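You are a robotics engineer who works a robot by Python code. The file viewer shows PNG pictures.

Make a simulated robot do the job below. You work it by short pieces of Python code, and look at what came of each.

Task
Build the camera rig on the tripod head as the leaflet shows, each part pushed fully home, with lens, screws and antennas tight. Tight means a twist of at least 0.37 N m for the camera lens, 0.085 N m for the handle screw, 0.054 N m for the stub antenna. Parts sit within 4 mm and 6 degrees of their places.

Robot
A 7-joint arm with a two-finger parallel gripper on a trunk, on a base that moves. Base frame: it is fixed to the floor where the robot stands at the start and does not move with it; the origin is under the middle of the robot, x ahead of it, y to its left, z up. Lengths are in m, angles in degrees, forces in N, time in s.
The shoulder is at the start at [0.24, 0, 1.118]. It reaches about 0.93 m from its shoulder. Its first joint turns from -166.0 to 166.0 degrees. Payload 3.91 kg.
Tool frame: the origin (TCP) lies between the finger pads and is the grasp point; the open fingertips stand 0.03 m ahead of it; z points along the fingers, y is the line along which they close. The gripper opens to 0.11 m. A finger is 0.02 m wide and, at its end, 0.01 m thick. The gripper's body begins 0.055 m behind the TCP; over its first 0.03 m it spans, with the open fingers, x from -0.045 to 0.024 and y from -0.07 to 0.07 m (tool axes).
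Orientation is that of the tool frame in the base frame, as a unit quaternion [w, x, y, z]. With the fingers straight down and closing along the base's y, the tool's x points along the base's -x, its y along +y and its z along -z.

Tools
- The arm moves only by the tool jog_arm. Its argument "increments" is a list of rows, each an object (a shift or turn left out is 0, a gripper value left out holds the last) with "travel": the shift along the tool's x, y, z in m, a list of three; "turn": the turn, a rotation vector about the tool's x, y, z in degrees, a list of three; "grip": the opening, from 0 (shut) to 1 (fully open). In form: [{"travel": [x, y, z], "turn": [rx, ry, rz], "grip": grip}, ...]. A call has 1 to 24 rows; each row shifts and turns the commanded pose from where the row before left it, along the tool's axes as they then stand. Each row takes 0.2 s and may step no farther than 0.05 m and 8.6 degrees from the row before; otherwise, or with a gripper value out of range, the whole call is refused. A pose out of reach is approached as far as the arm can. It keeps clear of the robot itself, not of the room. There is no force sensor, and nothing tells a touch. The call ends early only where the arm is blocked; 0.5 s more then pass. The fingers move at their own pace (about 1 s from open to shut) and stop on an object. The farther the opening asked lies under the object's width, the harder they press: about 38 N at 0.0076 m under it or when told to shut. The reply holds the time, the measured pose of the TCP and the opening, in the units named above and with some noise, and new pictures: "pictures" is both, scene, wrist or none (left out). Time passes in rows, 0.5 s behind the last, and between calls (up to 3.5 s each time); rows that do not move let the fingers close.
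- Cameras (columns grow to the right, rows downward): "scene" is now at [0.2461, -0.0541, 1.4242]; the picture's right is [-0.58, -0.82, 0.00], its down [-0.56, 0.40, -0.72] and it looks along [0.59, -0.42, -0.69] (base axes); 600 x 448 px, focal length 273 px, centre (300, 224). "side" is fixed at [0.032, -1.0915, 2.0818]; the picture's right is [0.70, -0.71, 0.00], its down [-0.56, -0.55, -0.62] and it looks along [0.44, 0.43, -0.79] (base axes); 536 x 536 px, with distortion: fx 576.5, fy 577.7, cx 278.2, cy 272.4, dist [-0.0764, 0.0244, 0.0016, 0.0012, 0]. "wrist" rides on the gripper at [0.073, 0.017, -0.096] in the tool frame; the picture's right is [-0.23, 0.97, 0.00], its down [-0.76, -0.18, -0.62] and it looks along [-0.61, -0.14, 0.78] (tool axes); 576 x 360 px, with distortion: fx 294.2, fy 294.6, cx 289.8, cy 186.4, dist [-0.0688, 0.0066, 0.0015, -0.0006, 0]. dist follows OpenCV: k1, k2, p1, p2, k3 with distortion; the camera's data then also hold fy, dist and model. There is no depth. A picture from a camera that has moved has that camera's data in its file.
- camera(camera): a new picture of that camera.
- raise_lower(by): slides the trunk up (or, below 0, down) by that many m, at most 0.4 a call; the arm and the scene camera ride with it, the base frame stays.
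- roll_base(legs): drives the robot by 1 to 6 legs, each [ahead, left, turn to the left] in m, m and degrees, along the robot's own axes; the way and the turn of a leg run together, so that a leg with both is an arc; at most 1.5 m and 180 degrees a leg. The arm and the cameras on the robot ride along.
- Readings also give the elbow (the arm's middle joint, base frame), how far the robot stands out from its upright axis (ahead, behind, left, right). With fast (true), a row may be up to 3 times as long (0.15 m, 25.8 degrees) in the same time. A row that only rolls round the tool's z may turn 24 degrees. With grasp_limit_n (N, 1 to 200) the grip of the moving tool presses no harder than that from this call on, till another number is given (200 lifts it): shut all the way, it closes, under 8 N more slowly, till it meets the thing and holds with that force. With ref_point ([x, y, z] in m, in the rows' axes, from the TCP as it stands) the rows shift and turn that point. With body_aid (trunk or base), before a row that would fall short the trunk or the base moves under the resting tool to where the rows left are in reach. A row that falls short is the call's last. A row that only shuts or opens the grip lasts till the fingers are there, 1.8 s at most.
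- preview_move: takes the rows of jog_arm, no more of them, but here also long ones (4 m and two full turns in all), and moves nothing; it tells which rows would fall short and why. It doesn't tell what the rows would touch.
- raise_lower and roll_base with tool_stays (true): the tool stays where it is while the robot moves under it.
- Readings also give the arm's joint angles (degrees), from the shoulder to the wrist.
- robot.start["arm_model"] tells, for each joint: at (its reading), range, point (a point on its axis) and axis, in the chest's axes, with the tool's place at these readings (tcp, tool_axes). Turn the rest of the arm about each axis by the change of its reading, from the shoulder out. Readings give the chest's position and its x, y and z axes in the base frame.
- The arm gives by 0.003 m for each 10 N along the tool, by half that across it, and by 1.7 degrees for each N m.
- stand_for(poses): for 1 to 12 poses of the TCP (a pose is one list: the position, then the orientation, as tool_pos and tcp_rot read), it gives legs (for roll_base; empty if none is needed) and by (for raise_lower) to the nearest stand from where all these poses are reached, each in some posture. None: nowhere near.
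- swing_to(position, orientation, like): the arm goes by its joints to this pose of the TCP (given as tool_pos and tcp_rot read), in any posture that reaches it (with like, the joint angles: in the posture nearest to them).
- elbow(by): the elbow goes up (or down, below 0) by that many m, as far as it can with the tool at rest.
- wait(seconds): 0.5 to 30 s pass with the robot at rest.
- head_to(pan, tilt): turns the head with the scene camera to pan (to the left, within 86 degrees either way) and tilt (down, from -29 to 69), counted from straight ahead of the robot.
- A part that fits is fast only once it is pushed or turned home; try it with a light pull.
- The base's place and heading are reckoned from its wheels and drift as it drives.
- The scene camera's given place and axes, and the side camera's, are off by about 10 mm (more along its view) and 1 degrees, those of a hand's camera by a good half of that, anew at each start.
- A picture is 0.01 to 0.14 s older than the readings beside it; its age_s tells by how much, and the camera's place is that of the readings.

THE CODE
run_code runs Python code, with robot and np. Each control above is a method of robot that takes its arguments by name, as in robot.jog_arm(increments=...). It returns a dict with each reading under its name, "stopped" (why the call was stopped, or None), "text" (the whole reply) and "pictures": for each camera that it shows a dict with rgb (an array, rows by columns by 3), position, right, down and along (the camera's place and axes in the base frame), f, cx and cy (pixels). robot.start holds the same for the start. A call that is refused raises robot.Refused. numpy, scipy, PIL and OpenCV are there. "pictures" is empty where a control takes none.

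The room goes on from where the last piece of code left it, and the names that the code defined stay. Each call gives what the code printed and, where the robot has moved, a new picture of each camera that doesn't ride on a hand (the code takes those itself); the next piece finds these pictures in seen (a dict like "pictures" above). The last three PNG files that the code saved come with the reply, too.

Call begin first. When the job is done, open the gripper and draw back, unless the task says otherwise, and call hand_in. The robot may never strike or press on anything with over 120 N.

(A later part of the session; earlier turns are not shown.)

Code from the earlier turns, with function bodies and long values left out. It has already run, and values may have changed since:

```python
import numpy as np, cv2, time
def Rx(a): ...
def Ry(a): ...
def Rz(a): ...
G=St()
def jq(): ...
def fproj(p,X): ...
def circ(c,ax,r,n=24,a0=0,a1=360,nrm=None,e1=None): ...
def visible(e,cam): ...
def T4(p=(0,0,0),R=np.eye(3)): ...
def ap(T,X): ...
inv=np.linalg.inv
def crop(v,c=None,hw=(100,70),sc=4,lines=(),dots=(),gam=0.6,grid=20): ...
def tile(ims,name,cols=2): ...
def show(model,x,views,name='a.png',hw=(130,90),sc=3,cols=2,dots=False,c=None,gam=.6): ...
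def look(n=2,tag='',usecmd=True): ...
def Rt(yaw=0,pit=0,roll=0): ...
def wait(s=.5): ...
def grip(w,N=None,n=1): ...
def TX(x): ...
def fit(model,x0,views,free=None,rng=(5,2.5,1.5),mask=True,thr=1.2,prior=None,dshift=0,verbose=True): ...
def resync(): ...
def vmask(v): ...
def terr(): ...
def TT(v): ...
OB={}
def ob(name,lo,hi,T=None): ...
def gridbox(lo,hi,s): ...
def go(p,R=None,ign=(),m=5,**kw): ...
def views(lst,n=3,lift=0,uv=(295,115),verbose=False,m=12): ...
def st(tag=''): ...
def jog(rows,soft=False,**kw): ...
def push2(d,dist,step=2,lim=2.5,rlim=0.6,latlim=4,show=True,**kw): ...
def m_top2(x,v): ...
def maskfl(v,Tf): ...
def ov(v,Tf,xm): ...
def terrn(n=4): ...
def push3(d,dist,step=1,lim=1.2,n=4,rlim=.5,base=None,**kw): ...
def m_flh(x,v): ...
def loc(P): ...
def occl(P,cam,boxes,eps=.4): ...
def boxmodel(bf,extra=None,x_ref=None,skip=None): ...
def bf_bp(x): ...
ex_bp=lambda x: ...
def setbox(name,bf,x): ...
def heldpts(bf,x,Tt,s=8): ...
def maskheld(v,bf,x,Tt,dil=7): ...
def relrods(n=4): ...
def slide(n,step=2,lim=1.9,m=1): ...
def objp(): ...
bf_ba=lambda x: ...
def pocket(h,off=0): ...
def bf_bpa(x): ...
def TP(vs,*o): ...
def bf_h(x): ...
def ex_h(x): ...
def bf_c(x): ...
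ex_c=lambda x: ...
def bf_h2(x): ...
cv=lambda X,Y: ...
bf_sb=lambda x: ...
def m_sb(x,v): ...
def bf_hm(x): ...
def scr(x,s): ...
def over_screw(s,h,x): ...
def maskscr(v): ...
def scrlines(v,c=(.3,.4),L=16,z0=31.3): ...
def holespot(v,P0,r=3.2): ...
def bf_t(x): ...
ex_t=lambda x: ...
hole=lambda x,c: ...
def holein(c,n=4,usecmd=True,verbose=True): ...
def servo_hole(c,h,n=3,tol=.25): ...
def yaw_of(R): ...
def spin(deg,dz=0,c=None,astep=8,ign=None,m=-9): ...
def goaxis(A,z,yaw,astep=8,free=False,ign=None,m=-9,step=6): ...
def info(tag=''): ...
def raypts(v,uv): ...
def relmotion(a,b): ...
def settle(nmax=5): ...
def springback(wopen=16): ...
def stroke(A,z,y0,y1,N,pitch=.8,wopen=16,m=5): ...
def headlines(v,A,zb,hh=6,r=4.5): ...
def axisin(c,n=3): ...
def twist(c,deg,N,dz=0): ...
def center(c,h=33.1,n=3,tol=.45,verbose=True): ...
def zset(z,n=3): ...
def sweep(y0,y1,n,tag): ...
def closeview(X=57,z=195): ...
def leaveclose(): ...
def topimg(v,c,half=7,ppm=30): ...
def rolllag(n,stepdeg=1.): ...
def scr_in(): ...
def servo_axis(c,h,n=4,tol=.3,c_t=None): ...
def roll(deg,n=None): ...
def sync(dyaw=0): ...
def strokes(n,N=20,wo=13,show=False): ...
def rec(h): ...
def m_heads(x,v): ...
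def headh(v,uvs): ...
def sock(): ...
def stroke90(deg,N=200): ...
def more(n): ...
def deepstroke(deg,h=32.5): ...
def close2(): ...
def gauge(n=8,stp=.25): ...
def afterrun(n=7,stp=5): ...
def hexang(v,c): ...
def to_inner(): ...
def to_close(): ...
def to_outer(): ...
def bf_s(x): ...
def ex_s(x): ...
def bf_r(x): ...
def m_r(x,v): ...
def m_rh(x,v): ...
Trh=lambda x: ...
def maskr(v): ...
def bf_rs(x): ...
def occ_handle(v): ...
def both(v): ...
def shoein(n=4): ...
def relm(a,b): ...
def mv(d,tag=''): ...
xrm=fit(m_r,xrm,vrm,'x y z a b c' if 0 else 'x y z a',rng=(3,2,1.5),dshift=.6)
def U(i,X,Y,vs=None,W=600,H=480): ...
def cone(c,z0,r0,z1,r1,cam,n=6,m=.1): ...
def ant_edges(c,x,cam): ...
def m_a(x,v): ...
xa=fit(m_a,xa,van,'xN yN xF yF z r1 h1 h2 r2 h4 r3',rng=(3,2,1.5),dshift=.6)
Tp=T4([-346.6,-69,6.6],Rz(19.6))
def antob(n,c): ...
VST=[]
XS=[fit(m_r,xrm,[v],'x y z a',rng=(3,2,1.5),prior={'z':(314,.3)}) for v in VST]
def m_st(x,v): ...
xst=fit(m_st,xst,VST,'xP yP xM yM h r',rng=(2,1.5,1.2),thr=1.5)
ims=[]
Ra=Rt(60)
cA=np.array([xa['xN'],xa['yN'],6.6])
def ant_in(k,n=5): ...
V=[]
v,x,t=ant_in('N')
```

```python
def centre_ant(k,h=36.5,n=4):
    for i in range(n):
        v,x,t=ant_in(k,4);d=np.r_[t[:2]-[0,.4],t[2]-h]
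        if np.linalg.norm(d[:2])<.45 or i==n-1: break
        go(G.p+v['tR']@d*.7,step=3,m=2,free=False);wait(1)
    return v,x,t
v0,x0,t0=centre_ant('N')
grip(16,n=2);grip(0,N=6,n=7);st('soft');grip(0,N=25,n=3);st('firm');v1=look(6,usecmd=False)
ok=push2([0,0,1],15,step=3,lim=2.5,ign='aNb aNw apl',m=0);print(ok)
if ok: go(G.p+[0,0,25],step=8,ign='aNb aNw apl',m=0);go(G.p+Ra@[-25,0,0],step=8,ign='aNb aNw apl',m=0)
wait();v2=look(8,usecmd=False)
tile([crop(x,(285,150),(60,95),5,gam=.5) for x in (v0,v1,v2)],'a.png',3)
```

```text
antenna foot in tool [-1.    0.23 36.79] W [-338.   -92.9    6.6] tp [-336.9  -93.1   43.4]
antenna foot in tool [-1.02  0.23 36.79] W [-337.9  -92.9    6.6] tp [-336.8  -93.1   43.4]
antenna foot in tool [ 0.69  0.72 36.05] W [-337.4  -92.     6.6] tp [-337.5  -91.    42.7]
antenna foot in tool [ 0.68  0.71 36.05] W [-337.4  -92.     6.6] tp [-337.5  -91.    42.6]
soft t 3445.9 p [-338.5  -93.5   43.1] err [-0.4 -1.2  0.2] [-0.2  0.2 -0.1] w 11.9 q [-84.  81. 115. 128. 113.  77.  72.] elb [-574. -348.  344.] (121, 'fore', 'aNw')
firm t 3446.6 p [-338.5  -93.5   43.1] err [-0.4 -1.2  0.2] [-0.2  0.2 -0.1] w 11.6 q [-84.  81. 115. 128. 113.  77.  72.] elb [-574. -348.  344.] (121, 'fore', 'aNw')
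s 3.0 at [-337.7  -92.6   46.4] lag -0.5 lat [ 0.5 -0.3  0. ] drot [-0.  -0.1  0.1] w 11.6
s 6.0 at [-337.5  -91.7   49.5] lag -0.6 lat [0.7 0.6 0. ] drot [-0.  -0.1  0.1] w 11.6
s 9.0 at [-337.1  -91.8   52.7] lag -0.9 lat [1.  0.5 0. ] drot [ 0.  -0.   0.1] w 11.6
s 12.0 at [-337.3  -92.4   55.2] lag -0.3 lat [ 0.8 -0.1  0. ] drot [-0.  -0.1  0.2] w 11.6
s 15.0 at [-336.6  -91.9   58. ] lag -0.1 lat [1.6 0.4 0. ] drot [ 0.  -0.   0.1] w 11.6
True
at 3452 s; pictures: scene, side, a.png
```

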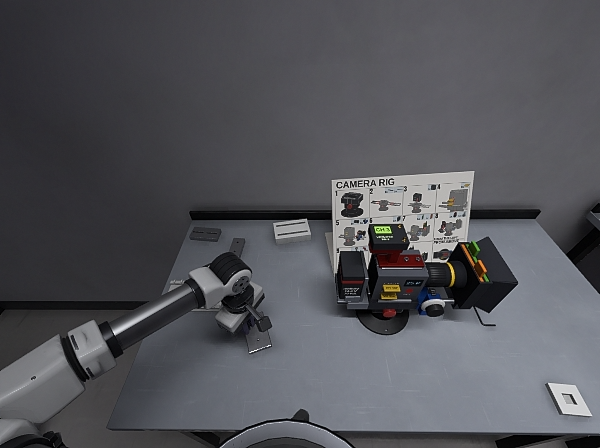

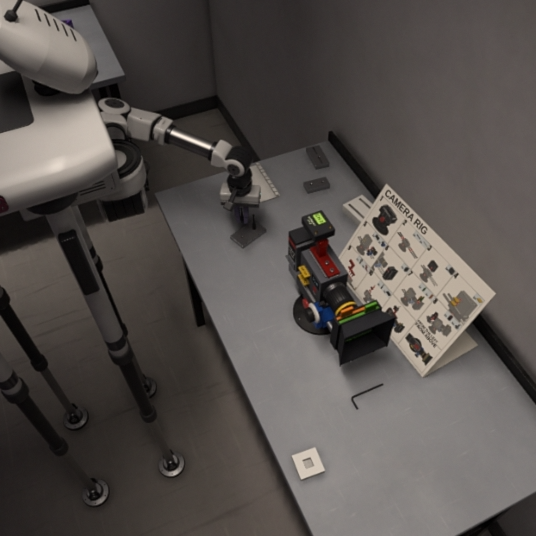

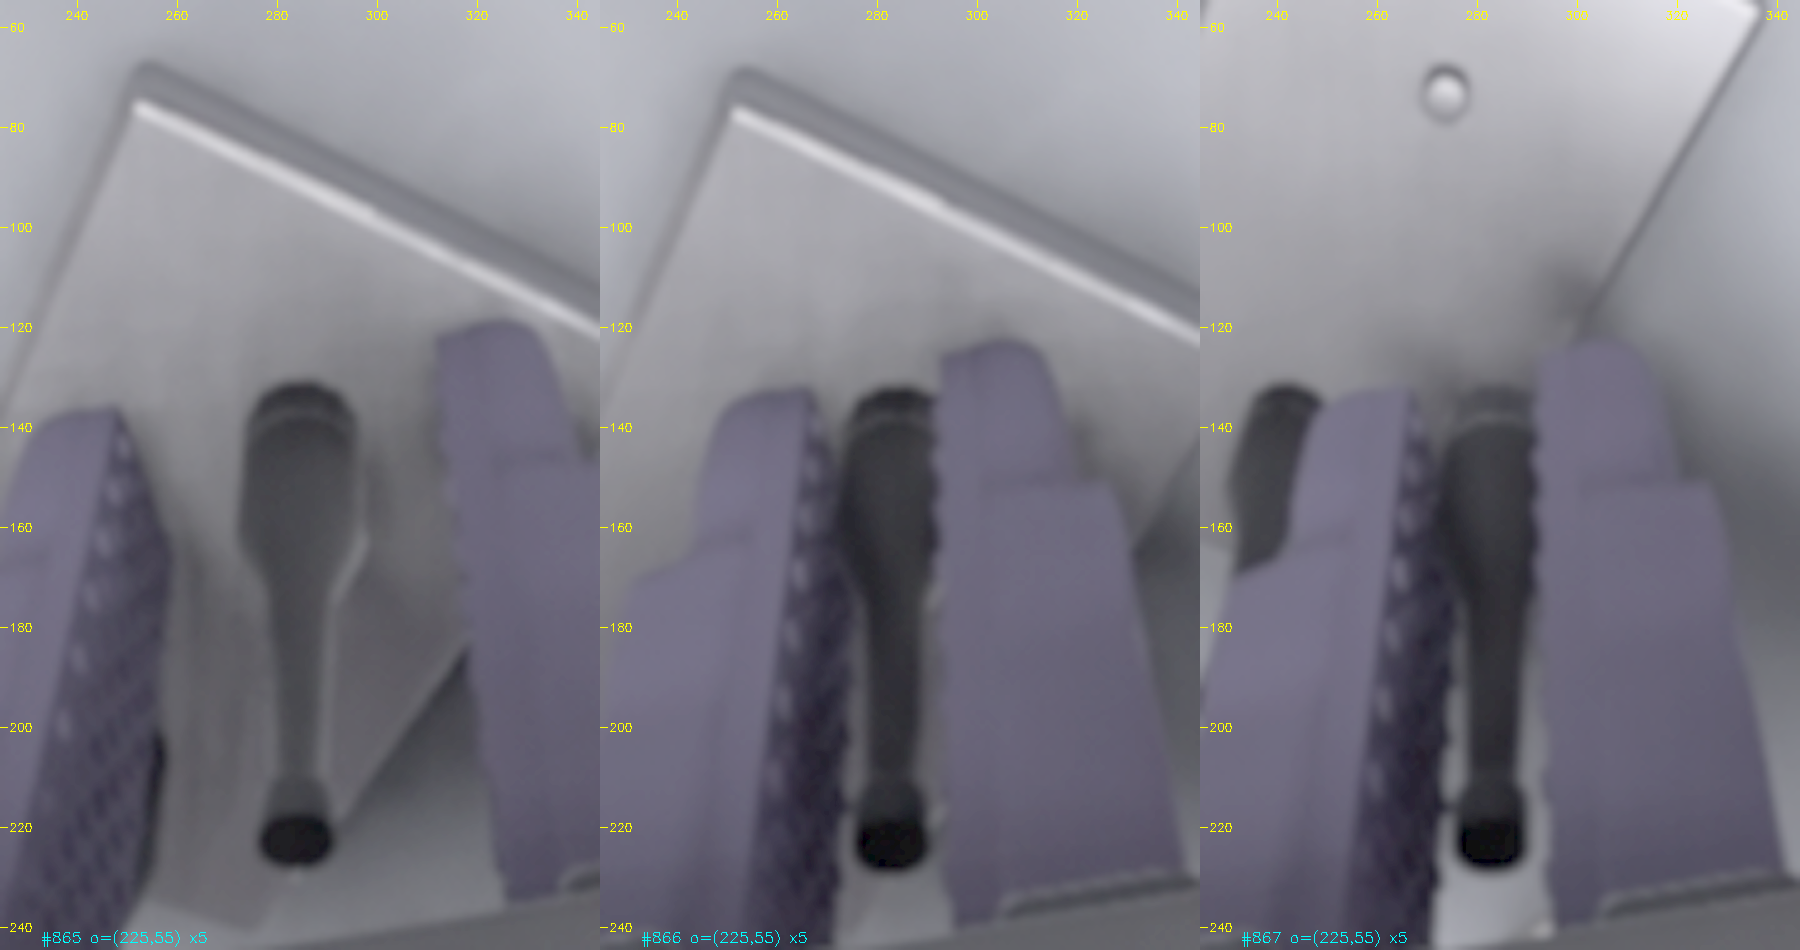

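```python
for k in ('aNb','aNw'): OB.pop(k)
def m_ah(x,v):
    T=TT(v)@T4([x['x'],x['y'],x['z']],Rx(180)@Ry(x['b']))
    return T,lambda cam:ant_edges([0,0,xa['z']-6.6],xa,cam)
def inhand(v,z=36.05):
    m=vmask(v).copy();P=fproj(v,ap(TT(v),np.array([[0,.4,36.],[0,.4,-25]])));m[:]=0;m[int(P[0,1])-16:int(P[1,1])+9,275:290]=255;v['mask']=m
    return fit(m_ah,dict(x=0,y=.4,z=z,b=0),[v],'x y b',rng=(2,1.5,1.2),prior={'b':(0,.5)})
xh0=inhand(v0);xh1=inhand(v1);xh2=inhand(v2)
ca=np.array([.68,.71])+[xh2['x']-xh0['x'],xh2['y']-xh0['y']];print(ca)
G.held=gridbox([-6,-6,10],[6,6,37],6)
go([G.p[0],G.p[1],200],Ra,step=20);go([-280,-40,400],Rt(45));go([-120,0,440],Rt(15));go([-19.5,18.5,400],Rt(0));G.yaw=0
go([-19.5,18.5,368],step=10);wait(1);resync()
def maska(v):
    m=vmask(v).copy();P=ap(TT(v),gridbox([-7,-7,-26],[7,7,38],4));mm=np.zeros_like(m);cv2.fillConvexPoly(mm,cv2.convexHull(fproj(v,P).astype(np.int32)),255);m[cv2.dilate(mm,np.ones((3,3),np.uint8))>0]=0
    for c in ANT:
        P=gridbox([-6,-6,0],[6,6,70],4)+c;mm=np.zeros_like(m);cv2.fillConvexPoly(mm,cv2.convexHull(fproj(v,P).astype(np.int32)),255);m[cv2.dilate(mm,np.ones((3,3),np.uint8))>0]=0
    v['mask']=m
ANT=[]
def studin(k,n=4):
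    v=look(n,usecmd=False);maska(v);x=fit(m_r,xrm,[v],'x y z a',rng=(2.5,1.8,1.3),prior={'z':(314.3,.3),'a':(0.2,.2)},verbose=False);v['_x']=x
    return v,ap(inv(TT(v)),ap(TX(x),[25.85,xst['y'+k],7]))
v,t=studin('P');print(t.round(2));show(m_r,v['_x'],[v],hw=(110,90),sc=5,gam=.5)
```

```text
fit n [27] med 0.11 x=0.73(0.15) y=1.05(0.08) b=-0.33(0.20)
fit n [31] med 0.19 x=0.26(0.14) y=0.51(0.06) b=-0.24(0.19)
fit n [31] med 0.19 x=0.31(0.17) y=0.58(0.07) b=-0.19(0.21)
[0.2533 0.2477]
[ 0.35  0.43 46.21]
at 3461 s; pictures: scene, side, a.png
```

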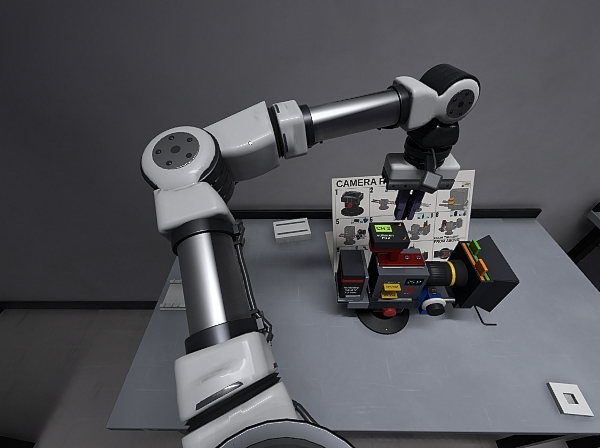

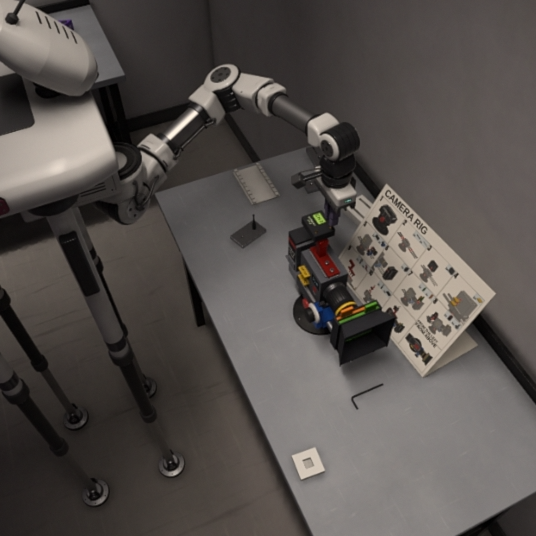

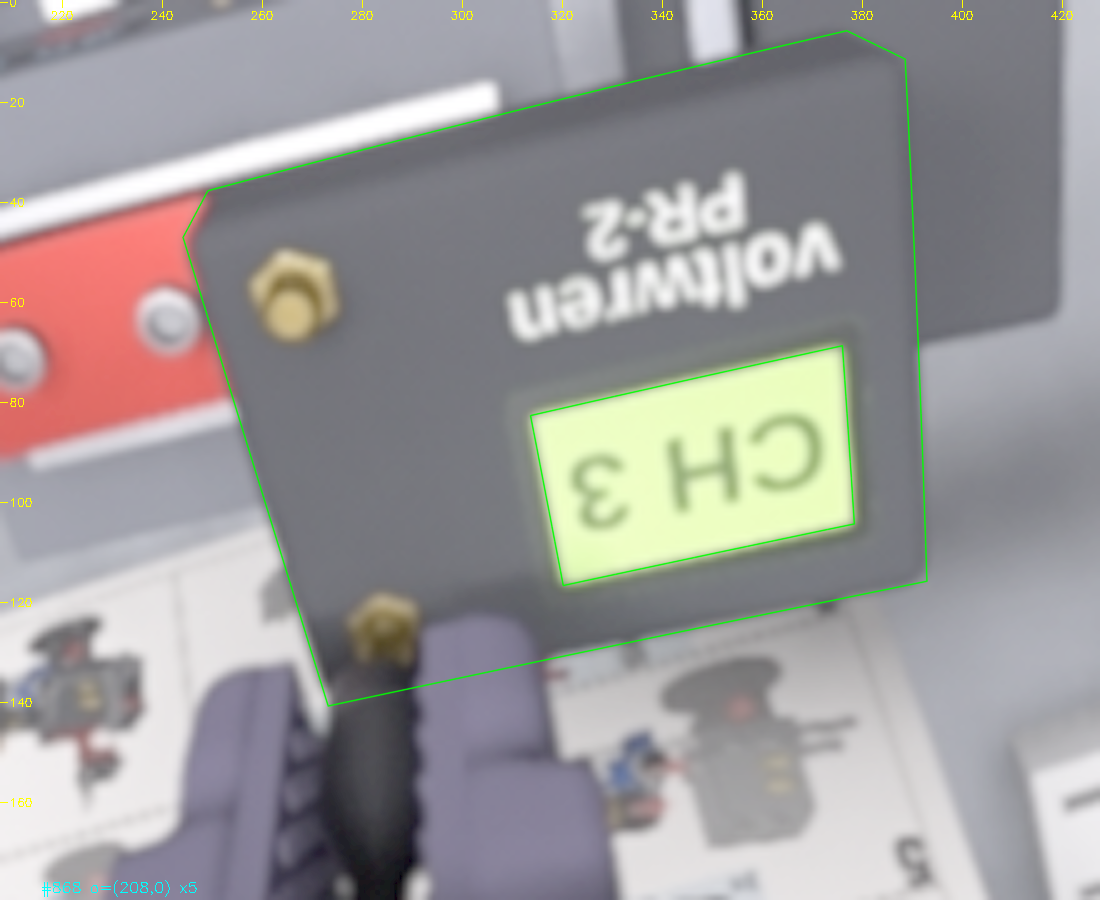

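```python
ca=np.array([.3,.38]);IGA='rx rxp'
def servo_stud(k,h,n=4,tol=.35,c=None):
    c=ca if c is None else c
    for i in range(n):
        v,t=studin(k);d=np.r_[t[:2]-c,t[2]-h];print('stud top in tool',t.round(2),'tp',v['tp'].round(1))
        if np.linalg.norm(d[:2])<tol and abs(d[2])<1 or i==n-1: break
        go(G.p+v['tR']@(d*[.7,.7,1]),step=4,m=2,ign=IGA,free=False);wait(1)
    return v,t
v,t=servo_stud('P',38.2,5)
ok=push2([0,0,-1],10,step=1.25,lim=1.9,ign=IGA,m=0);print(ok)
v,t=studin('P');print(t.round(2));tile([crop(v,(285,140),(50,40),10,gam=.5)],'a.png')
```

```text
stud top in tool [ 0.29  0.45 46.24] tp [-18.9  18.5 367.8]
stud top in tool [ 1.1  -0.   38.75] tp [-19.9  20.  360. ]
stud top in tool [-0.03  0.02 37.91] tp [-19.9  19.2 359.3]
stud top in tool [-0.1   0.03 37.93] tp [-19.9  19.2 359.3]
stud top in tool [ 1.33  0.9  38.73] tp [-18.6  19.6 359.9]
s 1.2 at [-19.2  20.  359. ] lag 0.5 lat [-1.   1.5  0. ] drot [-0. -0. -0.] w 11.6
s 2.5 at [-19.5  20.4 357.5] lag 0.3 lat [-1.3  1.9  0. ] drot [-0.1 -0.1 -0.1] w 11.6
s 3.8 at [-18.9  20.4 357.1] lag 1.1 lat [-0.7  1.9  0. ] drot [-0.  -0.1 -0. ] w 11.6
s 5.0 at [-18.5  19.1 356.4] lag 1.6 lat [-0.3  0.6  0. ] drot [-0.1 -0.  -0.1] w 11.6
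s 6.2 at [-19.1  19.9 353.9] lag 0.4 lat [-0.9  1.5  0. ] drot [-0.  0. -0.] w 11.6
s 7.5 at [-19.2  19.7 352.5] lag 0.3 lat [-1.   1.2  0. ] drot [ 0.  -0.  -0.1] w 11.6
s 8.8 at [-19.1  19.6 352.5] lag 1.5 lat [-0.9  1.2  0. ] drot [ 0.1 -0.  -0.1] w 11.6
s 10.0 at [-19.2  19.6 352.5] lag 2.7 lat [-1.   1.1  0. ] drot [ 0.1 -0.1 -0.1] w 11.6
False
[ 0.15  0.59 31.12]
at 3471 s; pictures: scene, side, a.png
```

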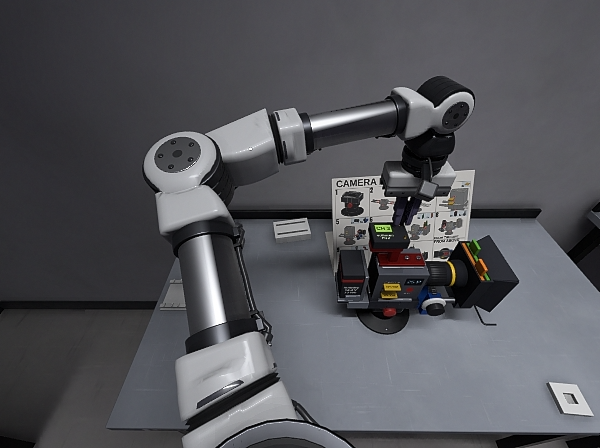

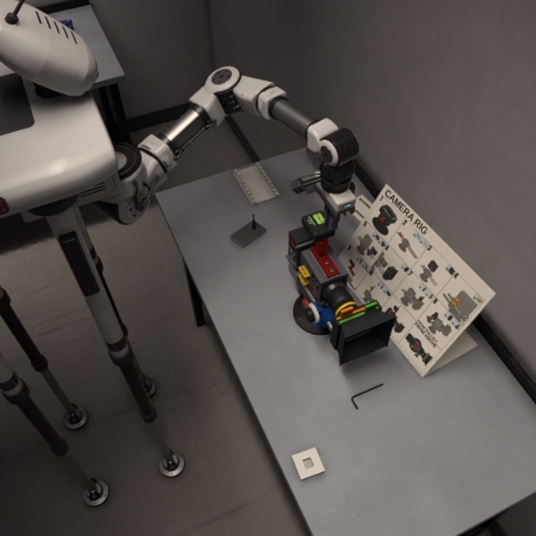

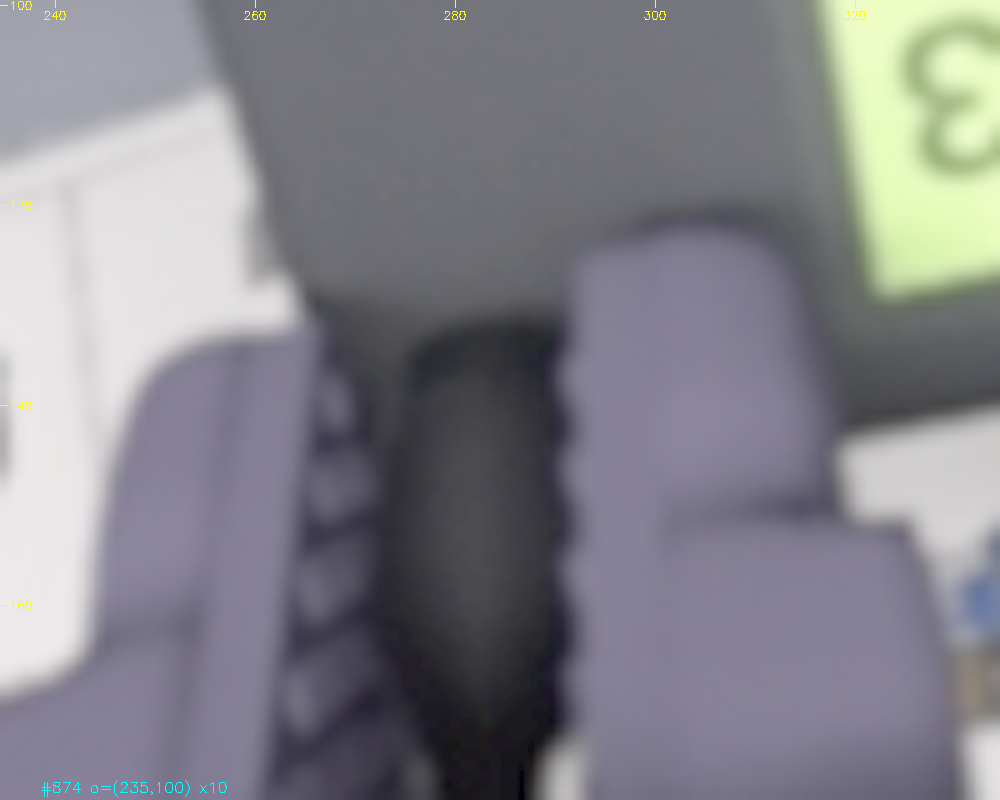

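```python
G.held=None;IGS=IGA
e,r=terr();go(G.p+[e[0]*.7,e[1]*.7,1.2],m=0,ign=IGA,free=False);info('eased')
def rstate(tag=''):
    v,t=studin(KS,2);e,r=terr();print(tag,'yaw %.0f'%G.yaw,'stud in tool',t.round(2),'e',e.round(1),'r',r.round(1),'w %.1f'%(G.last['gripper_width']*1e3),'rx',np.round([v['_x'][k] for k in 'xyz'],1));return v,t
KS='P'
jog(roll(-60,6)+[{}]);sync(60);rstate('ccw')
jog(roll(110,10)+[{}]);sync(-110);rstate('cw')
def astroke(press=0,N=15,sw=110,wo=17):
    dn=[{'travel':[0,0,press/1000]}] if press else [];up=[{'travel':[0,0,-press/1000]}] if press else []
    jog([{'grip':wo/110},{}]+up+roll(-sw,6)+[{},{},{'grip':0},{},{}]+dn,grasp_limit_n=N);sync(sw);v,t0=studin(KS,2)
    jog(roll(sw,9)+[{}]);sync(-sw);v,t=rstate('from %.1f'%t0[2]);return v,t
for i in range(2): astroke(1.3)
a=look(4,usecmd=False);maska(a)
def mv(d,tag=''):
    go(G.p+d,step=3,free=False,ign=IGA,m=-9);b=look(3,usecmd=False);x=relm(a,b);e,r=terr();print(tag,'cmd',G.p.round(1),'e',e.round(1),'moved',x[:3].round(2),x[3:].round(2))
mv([0,0,1.8]);mv([0,0,1.4],'pull');mv([0,0,-2.2],'back')
```

```text
eased yaw 0 at [-19.3  19.7 352.5] e [-0.4  0.5  1.5] r [-0.02 -0.04 -0.07] w 11.6 q7 102.7
ccw yaw 60 stud in tool [ 1.99  1.25 30.98] e [-1.9  0.1  1.1] r [ 0.1 -0.4 -0.3] w 11.6 rx [-45.3  -1.5 314.1]
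cw yaw -50 stud in tool [ 2.27  0.09 29.64] e [0.9 0.5 0.6] r [-0.2 -0.2 -0.5] w 11.5 rx [-45.8  -0.2 315. ]
from 32.2 yaw -50 stud in tool [ 2.27  0.05 30.96] e [0.7 0.9 2. ] r [ 0.1 -0.4 -0.5] w 11.5 rx [-45.7   0.2 315. ]
from 32.4 yaw -50 stud in tool [ 1.94  0.08 31.1 ] e [-0.6  0.4  3. ] r [-0.1 -0.4 -0.2] w 11.7 rx [-46.9  -0.1 315.9]
 cmd [-18.9  19.3 352.8] e [-0.6  0.3  1.2] moved [ 0.01 -0.02  0.04] [ 0.01  0.01 -0.1 ]
pull cmd [-18.9  19.3 354.2] e [-0.7  0.4 -0.2] moved [-0.01 -0.05  0.11] [ 0.05  0.01 -0.07]
back cmd [-18.9  19.3 352. ] e [-0.7  0.4  2. ] moved [0.01 0.01 0.04] [-0.01  0.04 -0.09]
at 3489 s; pictures: scene, side
```

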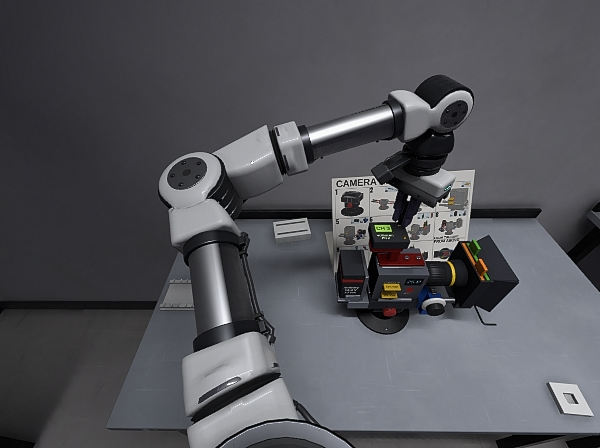

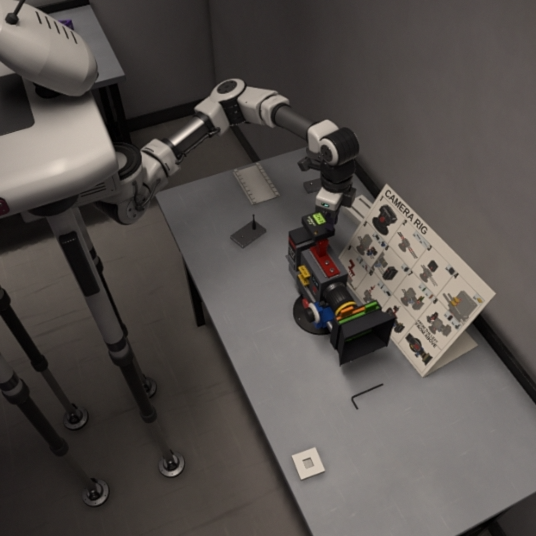

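```python
jog([{'grip':26/110},{}]+roll(-50,5)+[{}]);sync(50);wait(1);resync();v,t=rstate('open')
def ant_on(v,k):
    v2=dict(v);v2.pop('mask',None);v2.pop('_ok',None);T=TX(v['_x'])
    def m(x,vv): return T@T4([25.85+x['x'],xst['y'+k]+x['y'],x['z']],Ry(x['b'])@Rx(x['c'])),lambda cam:ant_edges([0,0,0],xa,cam)
    x=fit(m,dict(x=0,y=0,z=3,b=0,c=0),[v2],'z b c',rng=(3,2,1.5));return m,x,v2
m_,x_,v2=ant_on(v,'P');show(m_,x_,[v2],hw=(90,80),sc=6,gam=.5)
```

```text
open yaw 0 stud in tool [ 2.29 -0.25 31.05] e [0. 0. 0.] r [0. 0. 0.] w 25.9 rx [-45.7  -0.3 314.2]
fit n [56] med 0.17 z=2.93(0.28) b=0.23(0.11) c=-0.14(0.32)
at 3493 s; pictures: scene, side, a.png
```

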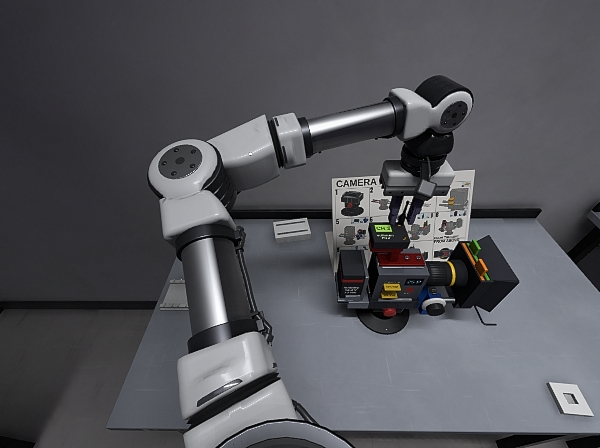

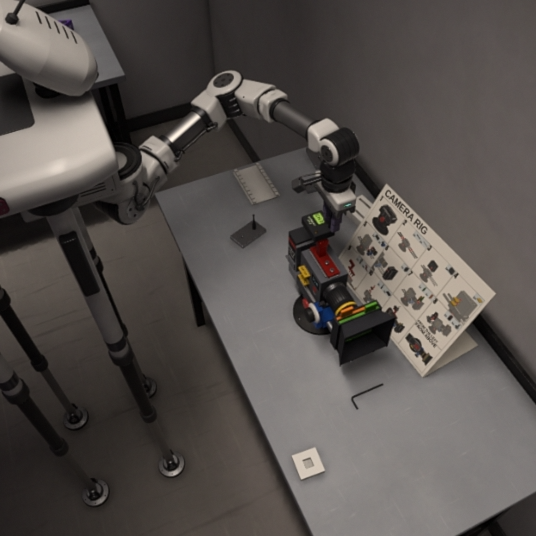

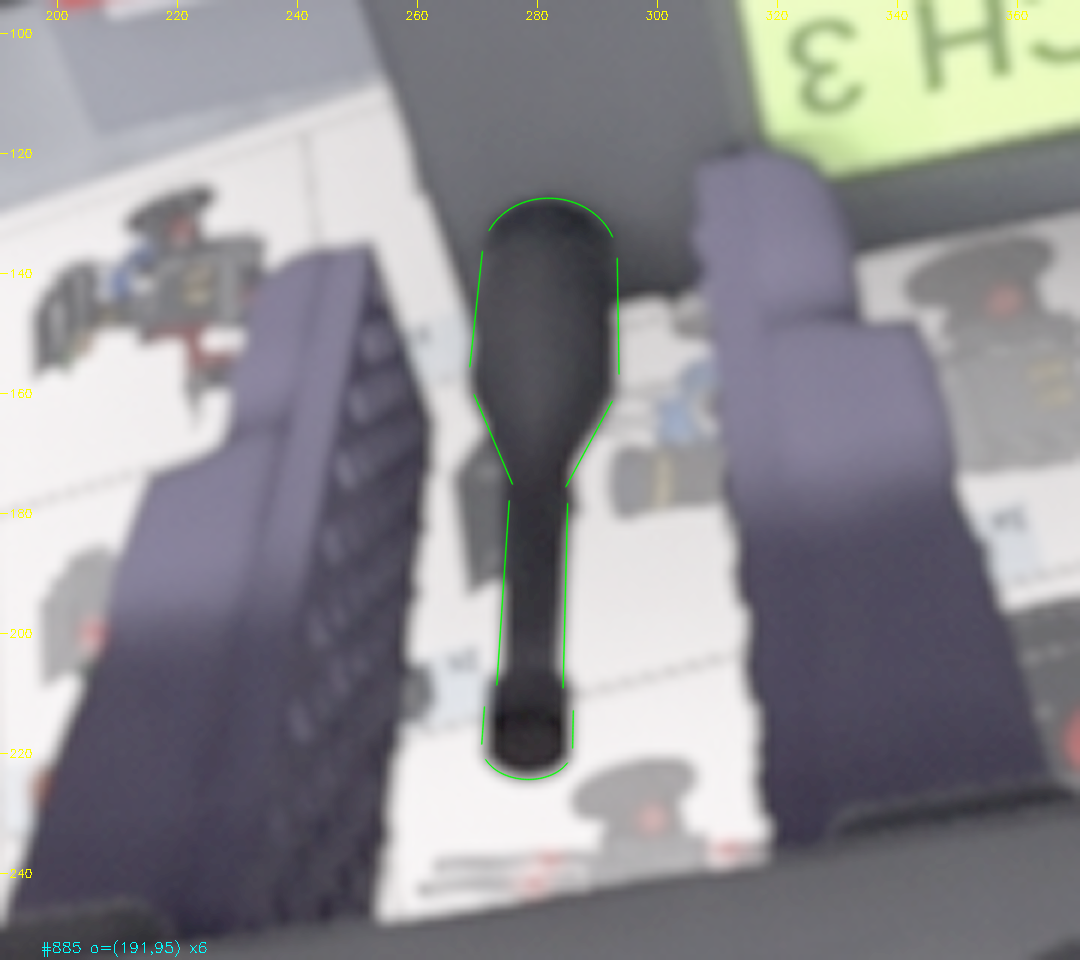

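```python
def acenter(h,n=3,tol=.55):
    wait(.5);resync()
    for i in range(n):
        v,t=studin(KS,2);d=np.r_[t[:2]-[0,.4],t[2]-h]
        if np.linalg.norm(d[:2])<tol and abs(d[2])<.9 or i==n-1: break
        go(G.p+v['tR']@(d*.75),step=3,m=0,ign=IGA,free=False);wait(.5)
    return v,t
def acycle(N=15,sw=100,h=30.5,press=0,keep=False):
    v,t=acenter(h);m_,x_,v2=ant_on(v,KS)
    dn=[{'travel':[0,0,press/1000]}] if press else []
    jog(roll(-sw/2,4)+[{},{'grip':15/110},{'grip':0},{},{}]+dn,grasp_limit_n=N);sync(sw/2);e0,_=terr()
    jog(roll(sw,9));sync(-sw);q0=jq()[6];wait(.5);dq=jq()[6]-q0;e,r=terr()
    print('   centred',t.round(1),'e shut',e0.round(1),'e turned',e.round(1),'rz %.2f after-run %.1f w %.1f'%(r[2],dq,G.last['gripper_width']*1e3))
    if not keep: jog([{'grip':24/110},{}]+roll(-sw/2,4)+[{}]);sync(sw/2)
acycle(press=.8);acycle(keep=True)
a=look(4,usecmd=False);maska(a);e,r=terr();mv([0,0,e[2]+2.2],'pull');mv([0,0,-2.2],'back')
jog([{'grip':24/110},{}]+roll(-50,4)+[{}]);sync(50)
```

```text
fit n [56] med 0.19 z=2.74(0.30) b=0.32(0.12) c=-0.24(0.35)
   centred [ 0.2 -0.2 31.2] e shut [0.4 0.2 1. ] e turned [-1.4 -0.8  0.2] rz 0.14 after-run -0.2 w 11.6
fit n [54] med 0.35 z=2.49(0.32) b=0.42(0.13) c=-0.20(0.43)
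   centred [-0.4  0.5 30.5] e shut [1.7 1.1 0.4] e turned [0.1 0.1 0.2] rz -0.29 after-run 0.0 w 11.3
pull cmd [-20.2  18.3 353.7] e [ 0.1  0.2 -2.2] moved [ 0.08  0.04 -0.03] [-0.06  0.09  0.01]
back cmd [-20.2  18.3 351.5] e [0.1 0.2 0. ] moved [ 0.04 -0.01 -0.07] [ 0.02  0.02 -0.01]
at 3513 s; pictures: scene, side
```

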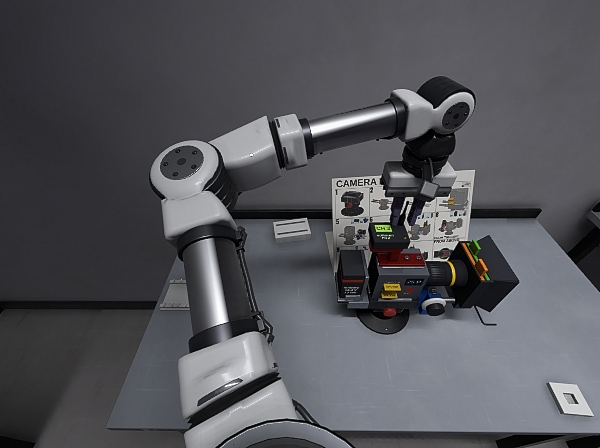

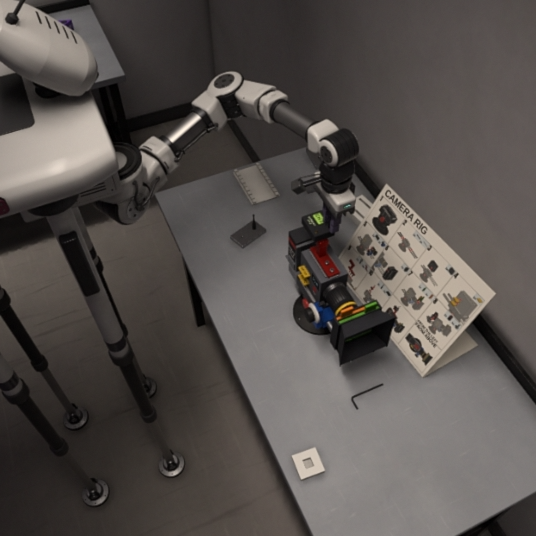

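```python
for i in range(8): acycle(h=30-.15*i)
v,t=acenter(29);m_,x_,v2=ant_on(v,KS)
```

```text
fit n [55] med 0.23 z=2.21(0.27) b=0.32(0.11) c=-0.28(0.32)
   centred [ 0.2  0.3 30.8] e shut [-1.9  1.1  0.6] e turned [-0.3  1.6  0.4] rz -0.41 after-run 0.0 w 11.7
fit n [53] med 0.30 z=2.14(0.28) b=0.30(0.12) c=0.01(0.36)
   centred [-0.1  0.4 29.8] e shut [0.6 1.2 0.1] e turned [0.5 0.1 0.3] rz 0.06 after-run -0.1 w 11.7
fit n [50] med 0.29 z=1.73(0.29) b=0.47(0.15) c=-0.26(0.50)
   centred [-0.4  0.3 29.4] e shut [ 1.4  0.4 -0.4] e turned [ 1.3  0.9 -0.4] rz -0.45 after-run 0.0 w 11.7
fit n [52] med 0.29 z=1.73(0.30) b=0.34(0.12) c=-0.17(0.36)
   centred [-0.2  0.8 30. ] e shut [-0.1  0.9  0.3] e turned [-0.6  0.2 -0.4] rz -0.14 after-run 0.1 w 11.9
fit n [51] med 0.25 z=1.55(0.29) b=0.30(0.14) c=0.09(0.48)
   centred [-0.1 -0.1 29.1] e shut [ 0.5  1.4 -0.6] e turned [ 1.4  0.9 -1.1] rz 0.04 after-run 0.0 w 11.5
fit n [50] med 0.33 z=1.16(0.32) b=0.26(0.13) c=-0.15(0.42)
   centred [-0.1  0.4 28.8] e shut [-0.1  0.8  1.4] e turned [-0.   0.7  0.8] rz 0.14 after-run -0.1 w 11.7
fit n [54] med 0.18 z=1.08(0.30) b=0.30(0.12) c=-0.17(0.35)
   centred [ 0.3  0.3 29.3] e shut [0.2 1.2 0.1] e turned [0.2 0.  0.2] rz -0.07 after-run -0.1 w 11.5
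fit n [54] med 0.29 z=0.94(0.30) b=0.35(0.12) c=-0.20(0.35)
   centred [ 0.5  0.4 28.7] e shut [0.2 1.3 0.4] e turned [ 1.  -0.2  0.4] rz 0.23 after-run 0.1 w 11.6
fit n [54] med 0.29 z=1.06(0.30) b=0.36(0.12) c=-0.10(0.35)
at 3581 s; pictures: scene, side
```

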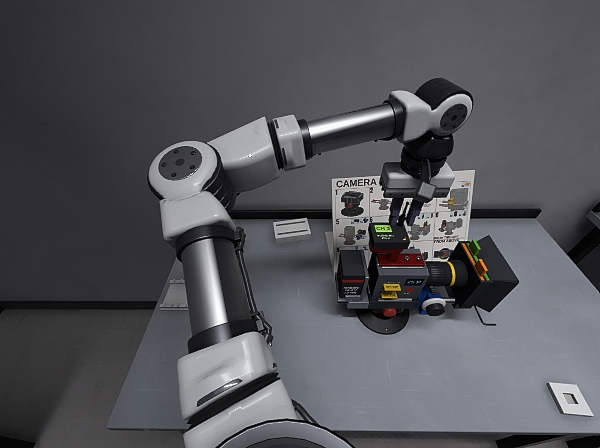

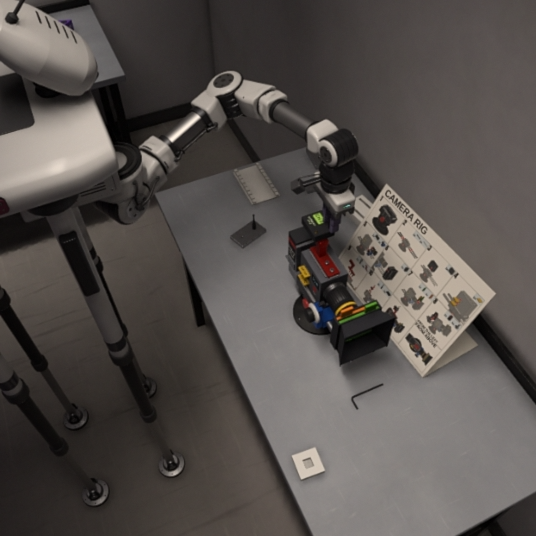

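```python
for i in range(4): acycle(h=28.8,N=18)
v,t=acenter(28.8);m_,x_,v2=ant_on(v,KS)
jog(roll(-20,2)+[{}]);sync(20);print('open');afterrun(6,6)
jog(roll(-36,3)+[{},{'grip':15/110},{'grip':0},{},{}],grasp_limit_n=20);sync(36);print('shut');afterrun(6,6);info()
jog([{'grip':24/110},{}]+roll(-16,2)+[{}]);sync(16)
```

```text
fit n [54] med 0.31 z=1.09(0.30) b=0.35(0.12) c=-0.15(0.35)
   centred [ 0.2 -0.  29. ] e shut [-0.1  0.4  0.8] e turned [ 0.4 -0.7  0.2] rz 0.12 after-run -0.1 w 11.4
fit n [59] med 0.30 z=1.39(0.29) b=0.30(0.11) c=-0.18(0.34)
   centred [ 0.6  0.9 29.1] e shut [1.1 0.3 1.2] e turned [-0.1 -0.9  0.2] rz -0.40 after-run 0.3 w 11.7
fit n [52] med 0.25 z=1.38(0.30) b=0.40(0.30) c=-0.79(1.05)
   centred [-0.1  0.6 28.3] e shut [0.5 0.2 0.2] e turned [1.  0.4 0.5] rz 0.08 after-run 0.0 w 11.6
fit n [51] med 0.22 z=1.23(0.31) b=0.27(0.16) c=-0.28(0.53)
   centred [ 0.3 -0.3 28.4] e shut [ 0.6 -0.2 -1.5] e turned [ 1.  -0.3 -0.4] rz 0.21 after-run 0.0 w 11.3
fit n [53] med 0.24 z=1.20(0.30) b=0.33(0.12) c=-0.23(0.38)
open
[[ 0.  -0.1  0.  -0.1 -0.1 -0.1]
 [ 0.  -0.1 -0.1 -0.1 -0.1 -0.1]] [-0.067 -0.083]
shut
[[0.  0.  0.  0.1 0.4 0. ]
 [0.  0.  0.  0.1 0.3 0. ]] [0.083 0.067]
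 yaw -16 at [-19.6  18.9 349.1] e [-1.4  0.1 -1.6] r [-0.37  0.01  0.26] w 11.3 q7 117.4
at 3648 s; pictures: scene, side
```

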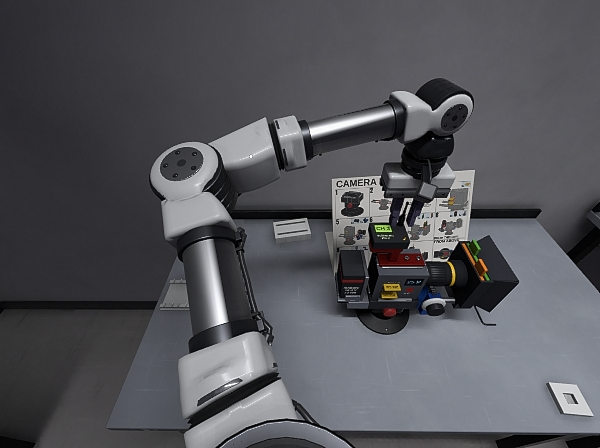

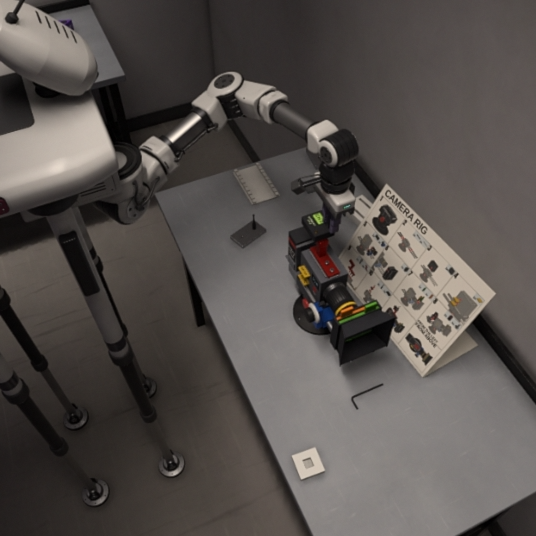

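```python
def finish_ant(N=26):
    v,t=acenter(29)
    jog(roll(-24,2)+[{},{'grip':15/110},{'grip':0},{},{}],grasp_limit_n=N);sync(24);print('shut');afterrun(8,6);info()
    jog([{'grip':24/110},{}]+roll(-24,2)+[{}]);sync(24);v,t=acenter(29.5,2);return ant_on(v,KS)
m_,x_,v2=finish_ant()
go(G.p+[0,0,75],step=10,m=0,ign=IGA,free=False);wait(1);resync()
cP=ap(TX(xrm),[25.85,18.6,0]);antob('aP',cP);ANT=[cP];print(cP)
vv=views([(0,50,200,[-35,0,320]),(70,50,200,[-35,0,320])],n=6,m=16,verbose=True,uv=(295,100))
tile([crop(x,np.array([-35,0,320.]),(110,90),4,gam=.5) for x in vv],'a.png')
```

```text
shut
[[0.1 0.  0.  0.  0.  0.  0.  0. ]
 [0.1 0.  0.  0.  0.  0.  0.  0. ]] [0.012 0.012]
 yaw -24 at [-19.4  17.2 349. ] e [-0.1 -1.7 -0.5] r [ 0.12 -0.14  0.13] w 11.5 q7 125.1
fit n [52] med 0.23 z=1.33(0.27) b=0.22(0.11) c=-0.00(0.35)
[-19.8288  18.5389 313.9811]
d=200 t 3673.7 p [-27.6 -66.6 375.9] err [ 0.3 -0.8  0.4] [-0. -0. -0.] w 24.2 q [-32. 113.  76. 143. 111. 100.  68.] elb [-371. -117.  558.] (209, 'fore', 'aPw')
70 50 [ 28.8715 -15.896  375.188 ] would fall short: row 3 (row 3: joint 2, 6 at its end (1 is at the shoulder); short by 0.014 m and 14.0 degrees; another posture of the arm reaches th
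at 3674 s; pictures: scene, side, a.png
```

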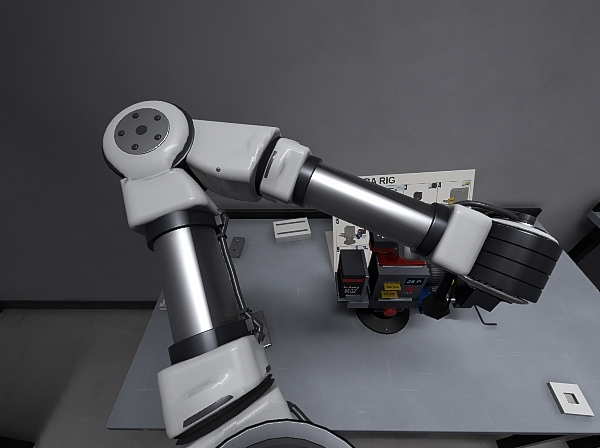

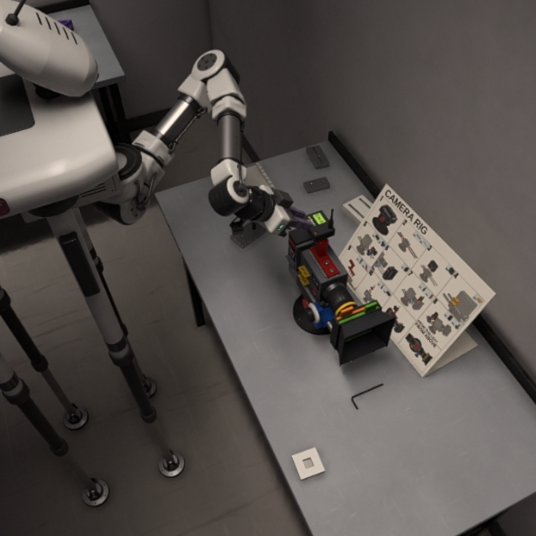

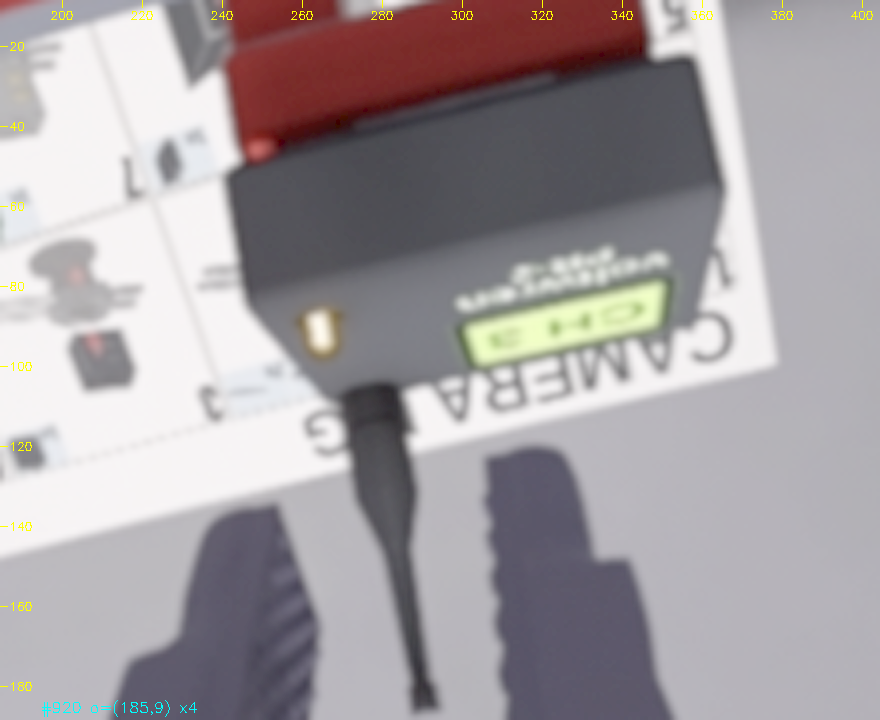

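```python
go(G.p+[0,-10,50]);go([cP[0],cP[1],425],Rt(0));G.yaw=0
def onto_ant(c,k):
    global KS,ANT,IGA,IGS
    KS=k;IGA=IGS='rx rxp a%sb a%sw'%(k,k);ANT=[x for x in ANT if np.linalg.norm(x-c)>5]
    go([c[0]+.5,c[1],412],step=10,ign=IGA);wait(.5);resync();v,t=studin(k);print(t.round(1))
    go(G.p+v['tR']@np.r_[t[:2]-[0,.4],0],free=False,ign=IGA);go(G.p-[0,0,45],step=10,m=2,ign=IGA);acenter(45,2);go(G.p-[0,0,15],step=5,m=2,ign=IGA);v,t=acenter(29);print(t.round(1))
def windup(N,n=5,stp=8,shut=True,wo=16):
    out=[]
    jog(roll(-n*stp/2,2)+[{}]);sync(n*stp/2)
    for i in range(n):
        if shut: jog([{'grip':0},{},{}],grasp_limit_n=N)
        jog(roll(stp,1));q0=jq();wait(.5);q1=jq();jog([{'grip':wo/110},{}]);wait(.5);q2=jq();out.append([q1[6]-q0[6],q2[6]-q0[6],abs(q2-q0)[:6].max()])
    sync(-n*stp);jog(roll(-n*stp/2,2)+[{}]);sync(n*stp/2);out=np.array(out);print('N',N if shut else 'open','creep',out[:,0].round(1),'total',out[:,1].round(1),'mean %.2f'%out[:,1].mean(),'other joints',out[:,2].round(1));return out
onto_ant(cP,'P');grip(16,n=2)
w0=windup(26,shut=False);w1=windup(26)
```

```text
[-0.   1.4 91. ]
[-0.3  1.1 29.3]
N open creep [-0.1 -0.1  0.  -0.1  0. ] total [-0.1 -0.1 -0.1 -0.1 -0.1] mean -0.10 other joints [0.1 0.1 0.  0.  0.1]
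N 26 creep [0. 0. 0. 0. 0.] total [-0.1  0.4  0.   0.   0.1] mean 0.08 other joints [0.1 0.3 0.  0.1 0.2]
at 3720 s; pictures: scene, side
```

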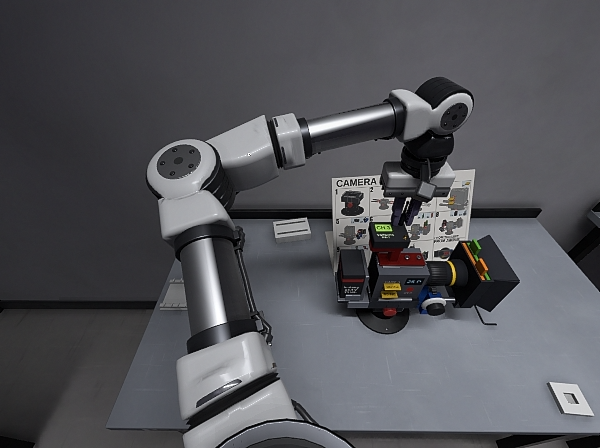

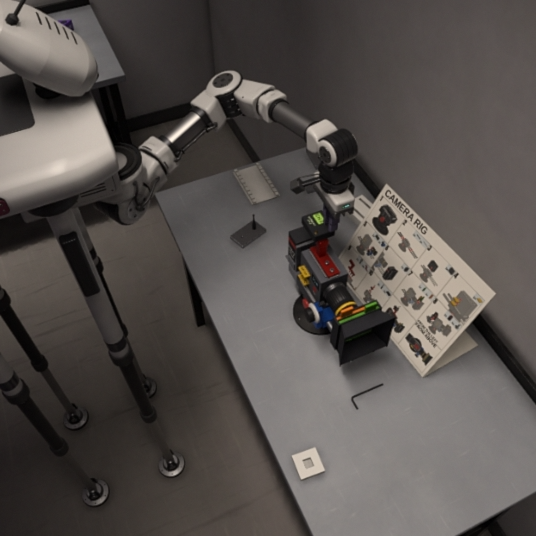

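```python
def lagtest(N,n=15,stp=1.1):
    res=[]
    for shut in (0,1,0):
        jog(roll(-n*stp/2,2)+[{},{}]);sync(n*stp/2)
        if shut: jog([{'grip':0},{},{}],grasp_limit_n=N)
        o=rolllag(n,stp);res.append(-o[:,:2].mean());print('shut' if shut else 'open',(-o[:,:2].mean(1)).round(1),'mean %.2f'%res[-1])
        jog([{'grip':16/110},{}]+roll(-n*stp/2,2)+[{}]);sync(n*stp/2)
    print('twist about %.2f Nm'%((res[1]-(res[0]+res[2])/2)/1.7))
acenter(29);lagtest(26)
```

```text
open [0.4 0.1 0.2 0.1 0.3 0.4 0.2 0.1 0.2 0.3 0.2 0.2 0.4 0.2 0.1] mean 0.21
shut [0.5 0.3 0.5 0.2 0.3 0.5 0.1 0.2 0.5 0.2 0.4 0.5 0.2 0.5 0.3] mean 0.34
open [ 0.2  0.3  0.3 -0.   0.1  0.3  0.3  0.4  0.2  0.1  0.2  0.1  0.3  0.3  0.3] mean 0.23
twist about 0.07 Nm
at 3750 s; pictures: scene, side
```

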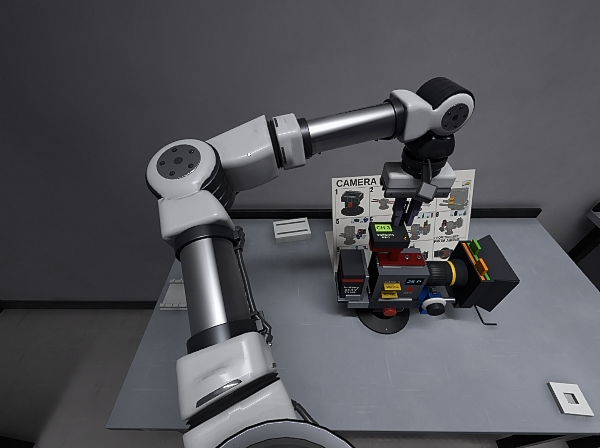

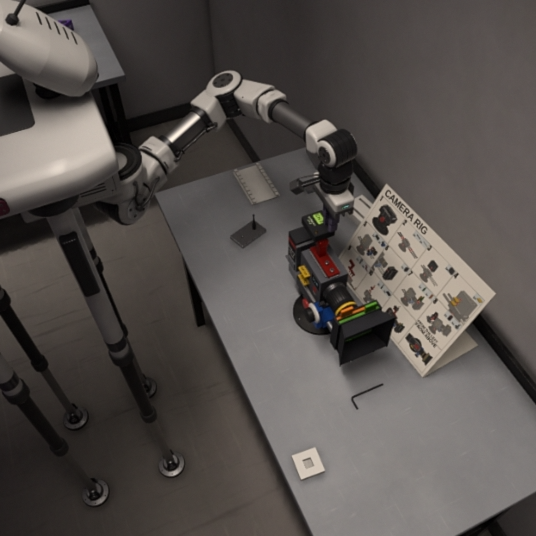

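```python
grip(24,n=2);go(G.p+[0,0,78],step=10,m=0,ign=IGA,free=False);wait(1);resync();ANT=[cP];IGA=IGS='rx rxp'
go([-120,0,450],Rt(15));go([-280,-40,400],Rt(45));grip(30)
cA=np.array([xa['xF'],xa['yF'],6.6]);go([cA[0],cA[1],200],Ra);go([cA[0],cA[1],110],Ra,step=20)
for h in (70,45,36.5):
    wait(.5);v,x,t=ant_in('F');go(G.p+v['tR']@np.r_[t[:2]-[0,.4],t[2]-h],step=8,m=3,free=False)
wait(1);v0,x0,t0=centre_ant('F');st()
show(m_a,x0,[v0],hw=(90,80),sc=5,gam=.5)
```

```text
antenna foot in tool [ -0.59   0.45 105.42] W [-354.6  -45.1    6.6] tp [-354.   -44.6  112. ]
antenna foot in tool [ 0.77 -0.08 68.16] W [-355.1  -45.9    6.6] tp [-355.9  -45.2   74.8]
antenna foot in tool [-0.4   0.18 46.27] W [-353.8  -46.1    6.6] tp [-353.5  -45.9   52.9]
antenna foot in tool [ 1.53  0.69 35.26] W [-353.7  -45.7    6.6] tp [-354.7  -44.1   41.9]
antenna foot in tool [ 0.3   0.32 36.22] W [-355.   -46.2    6.6] tp [-355.1  -45.7   42.8]
 t 3768.2 p [-355.   -46.7   42.9] err [-1.3 -0.8  0.4] [-0.2 -0.1 -0.2] w 30.5 q [-80.  81. 112. 119. 109.  76.  77.] elb [-569. -319.  348.] (122, 'fore', 'aFw')
at 3768 s; pictures: scene, side, a.png
```

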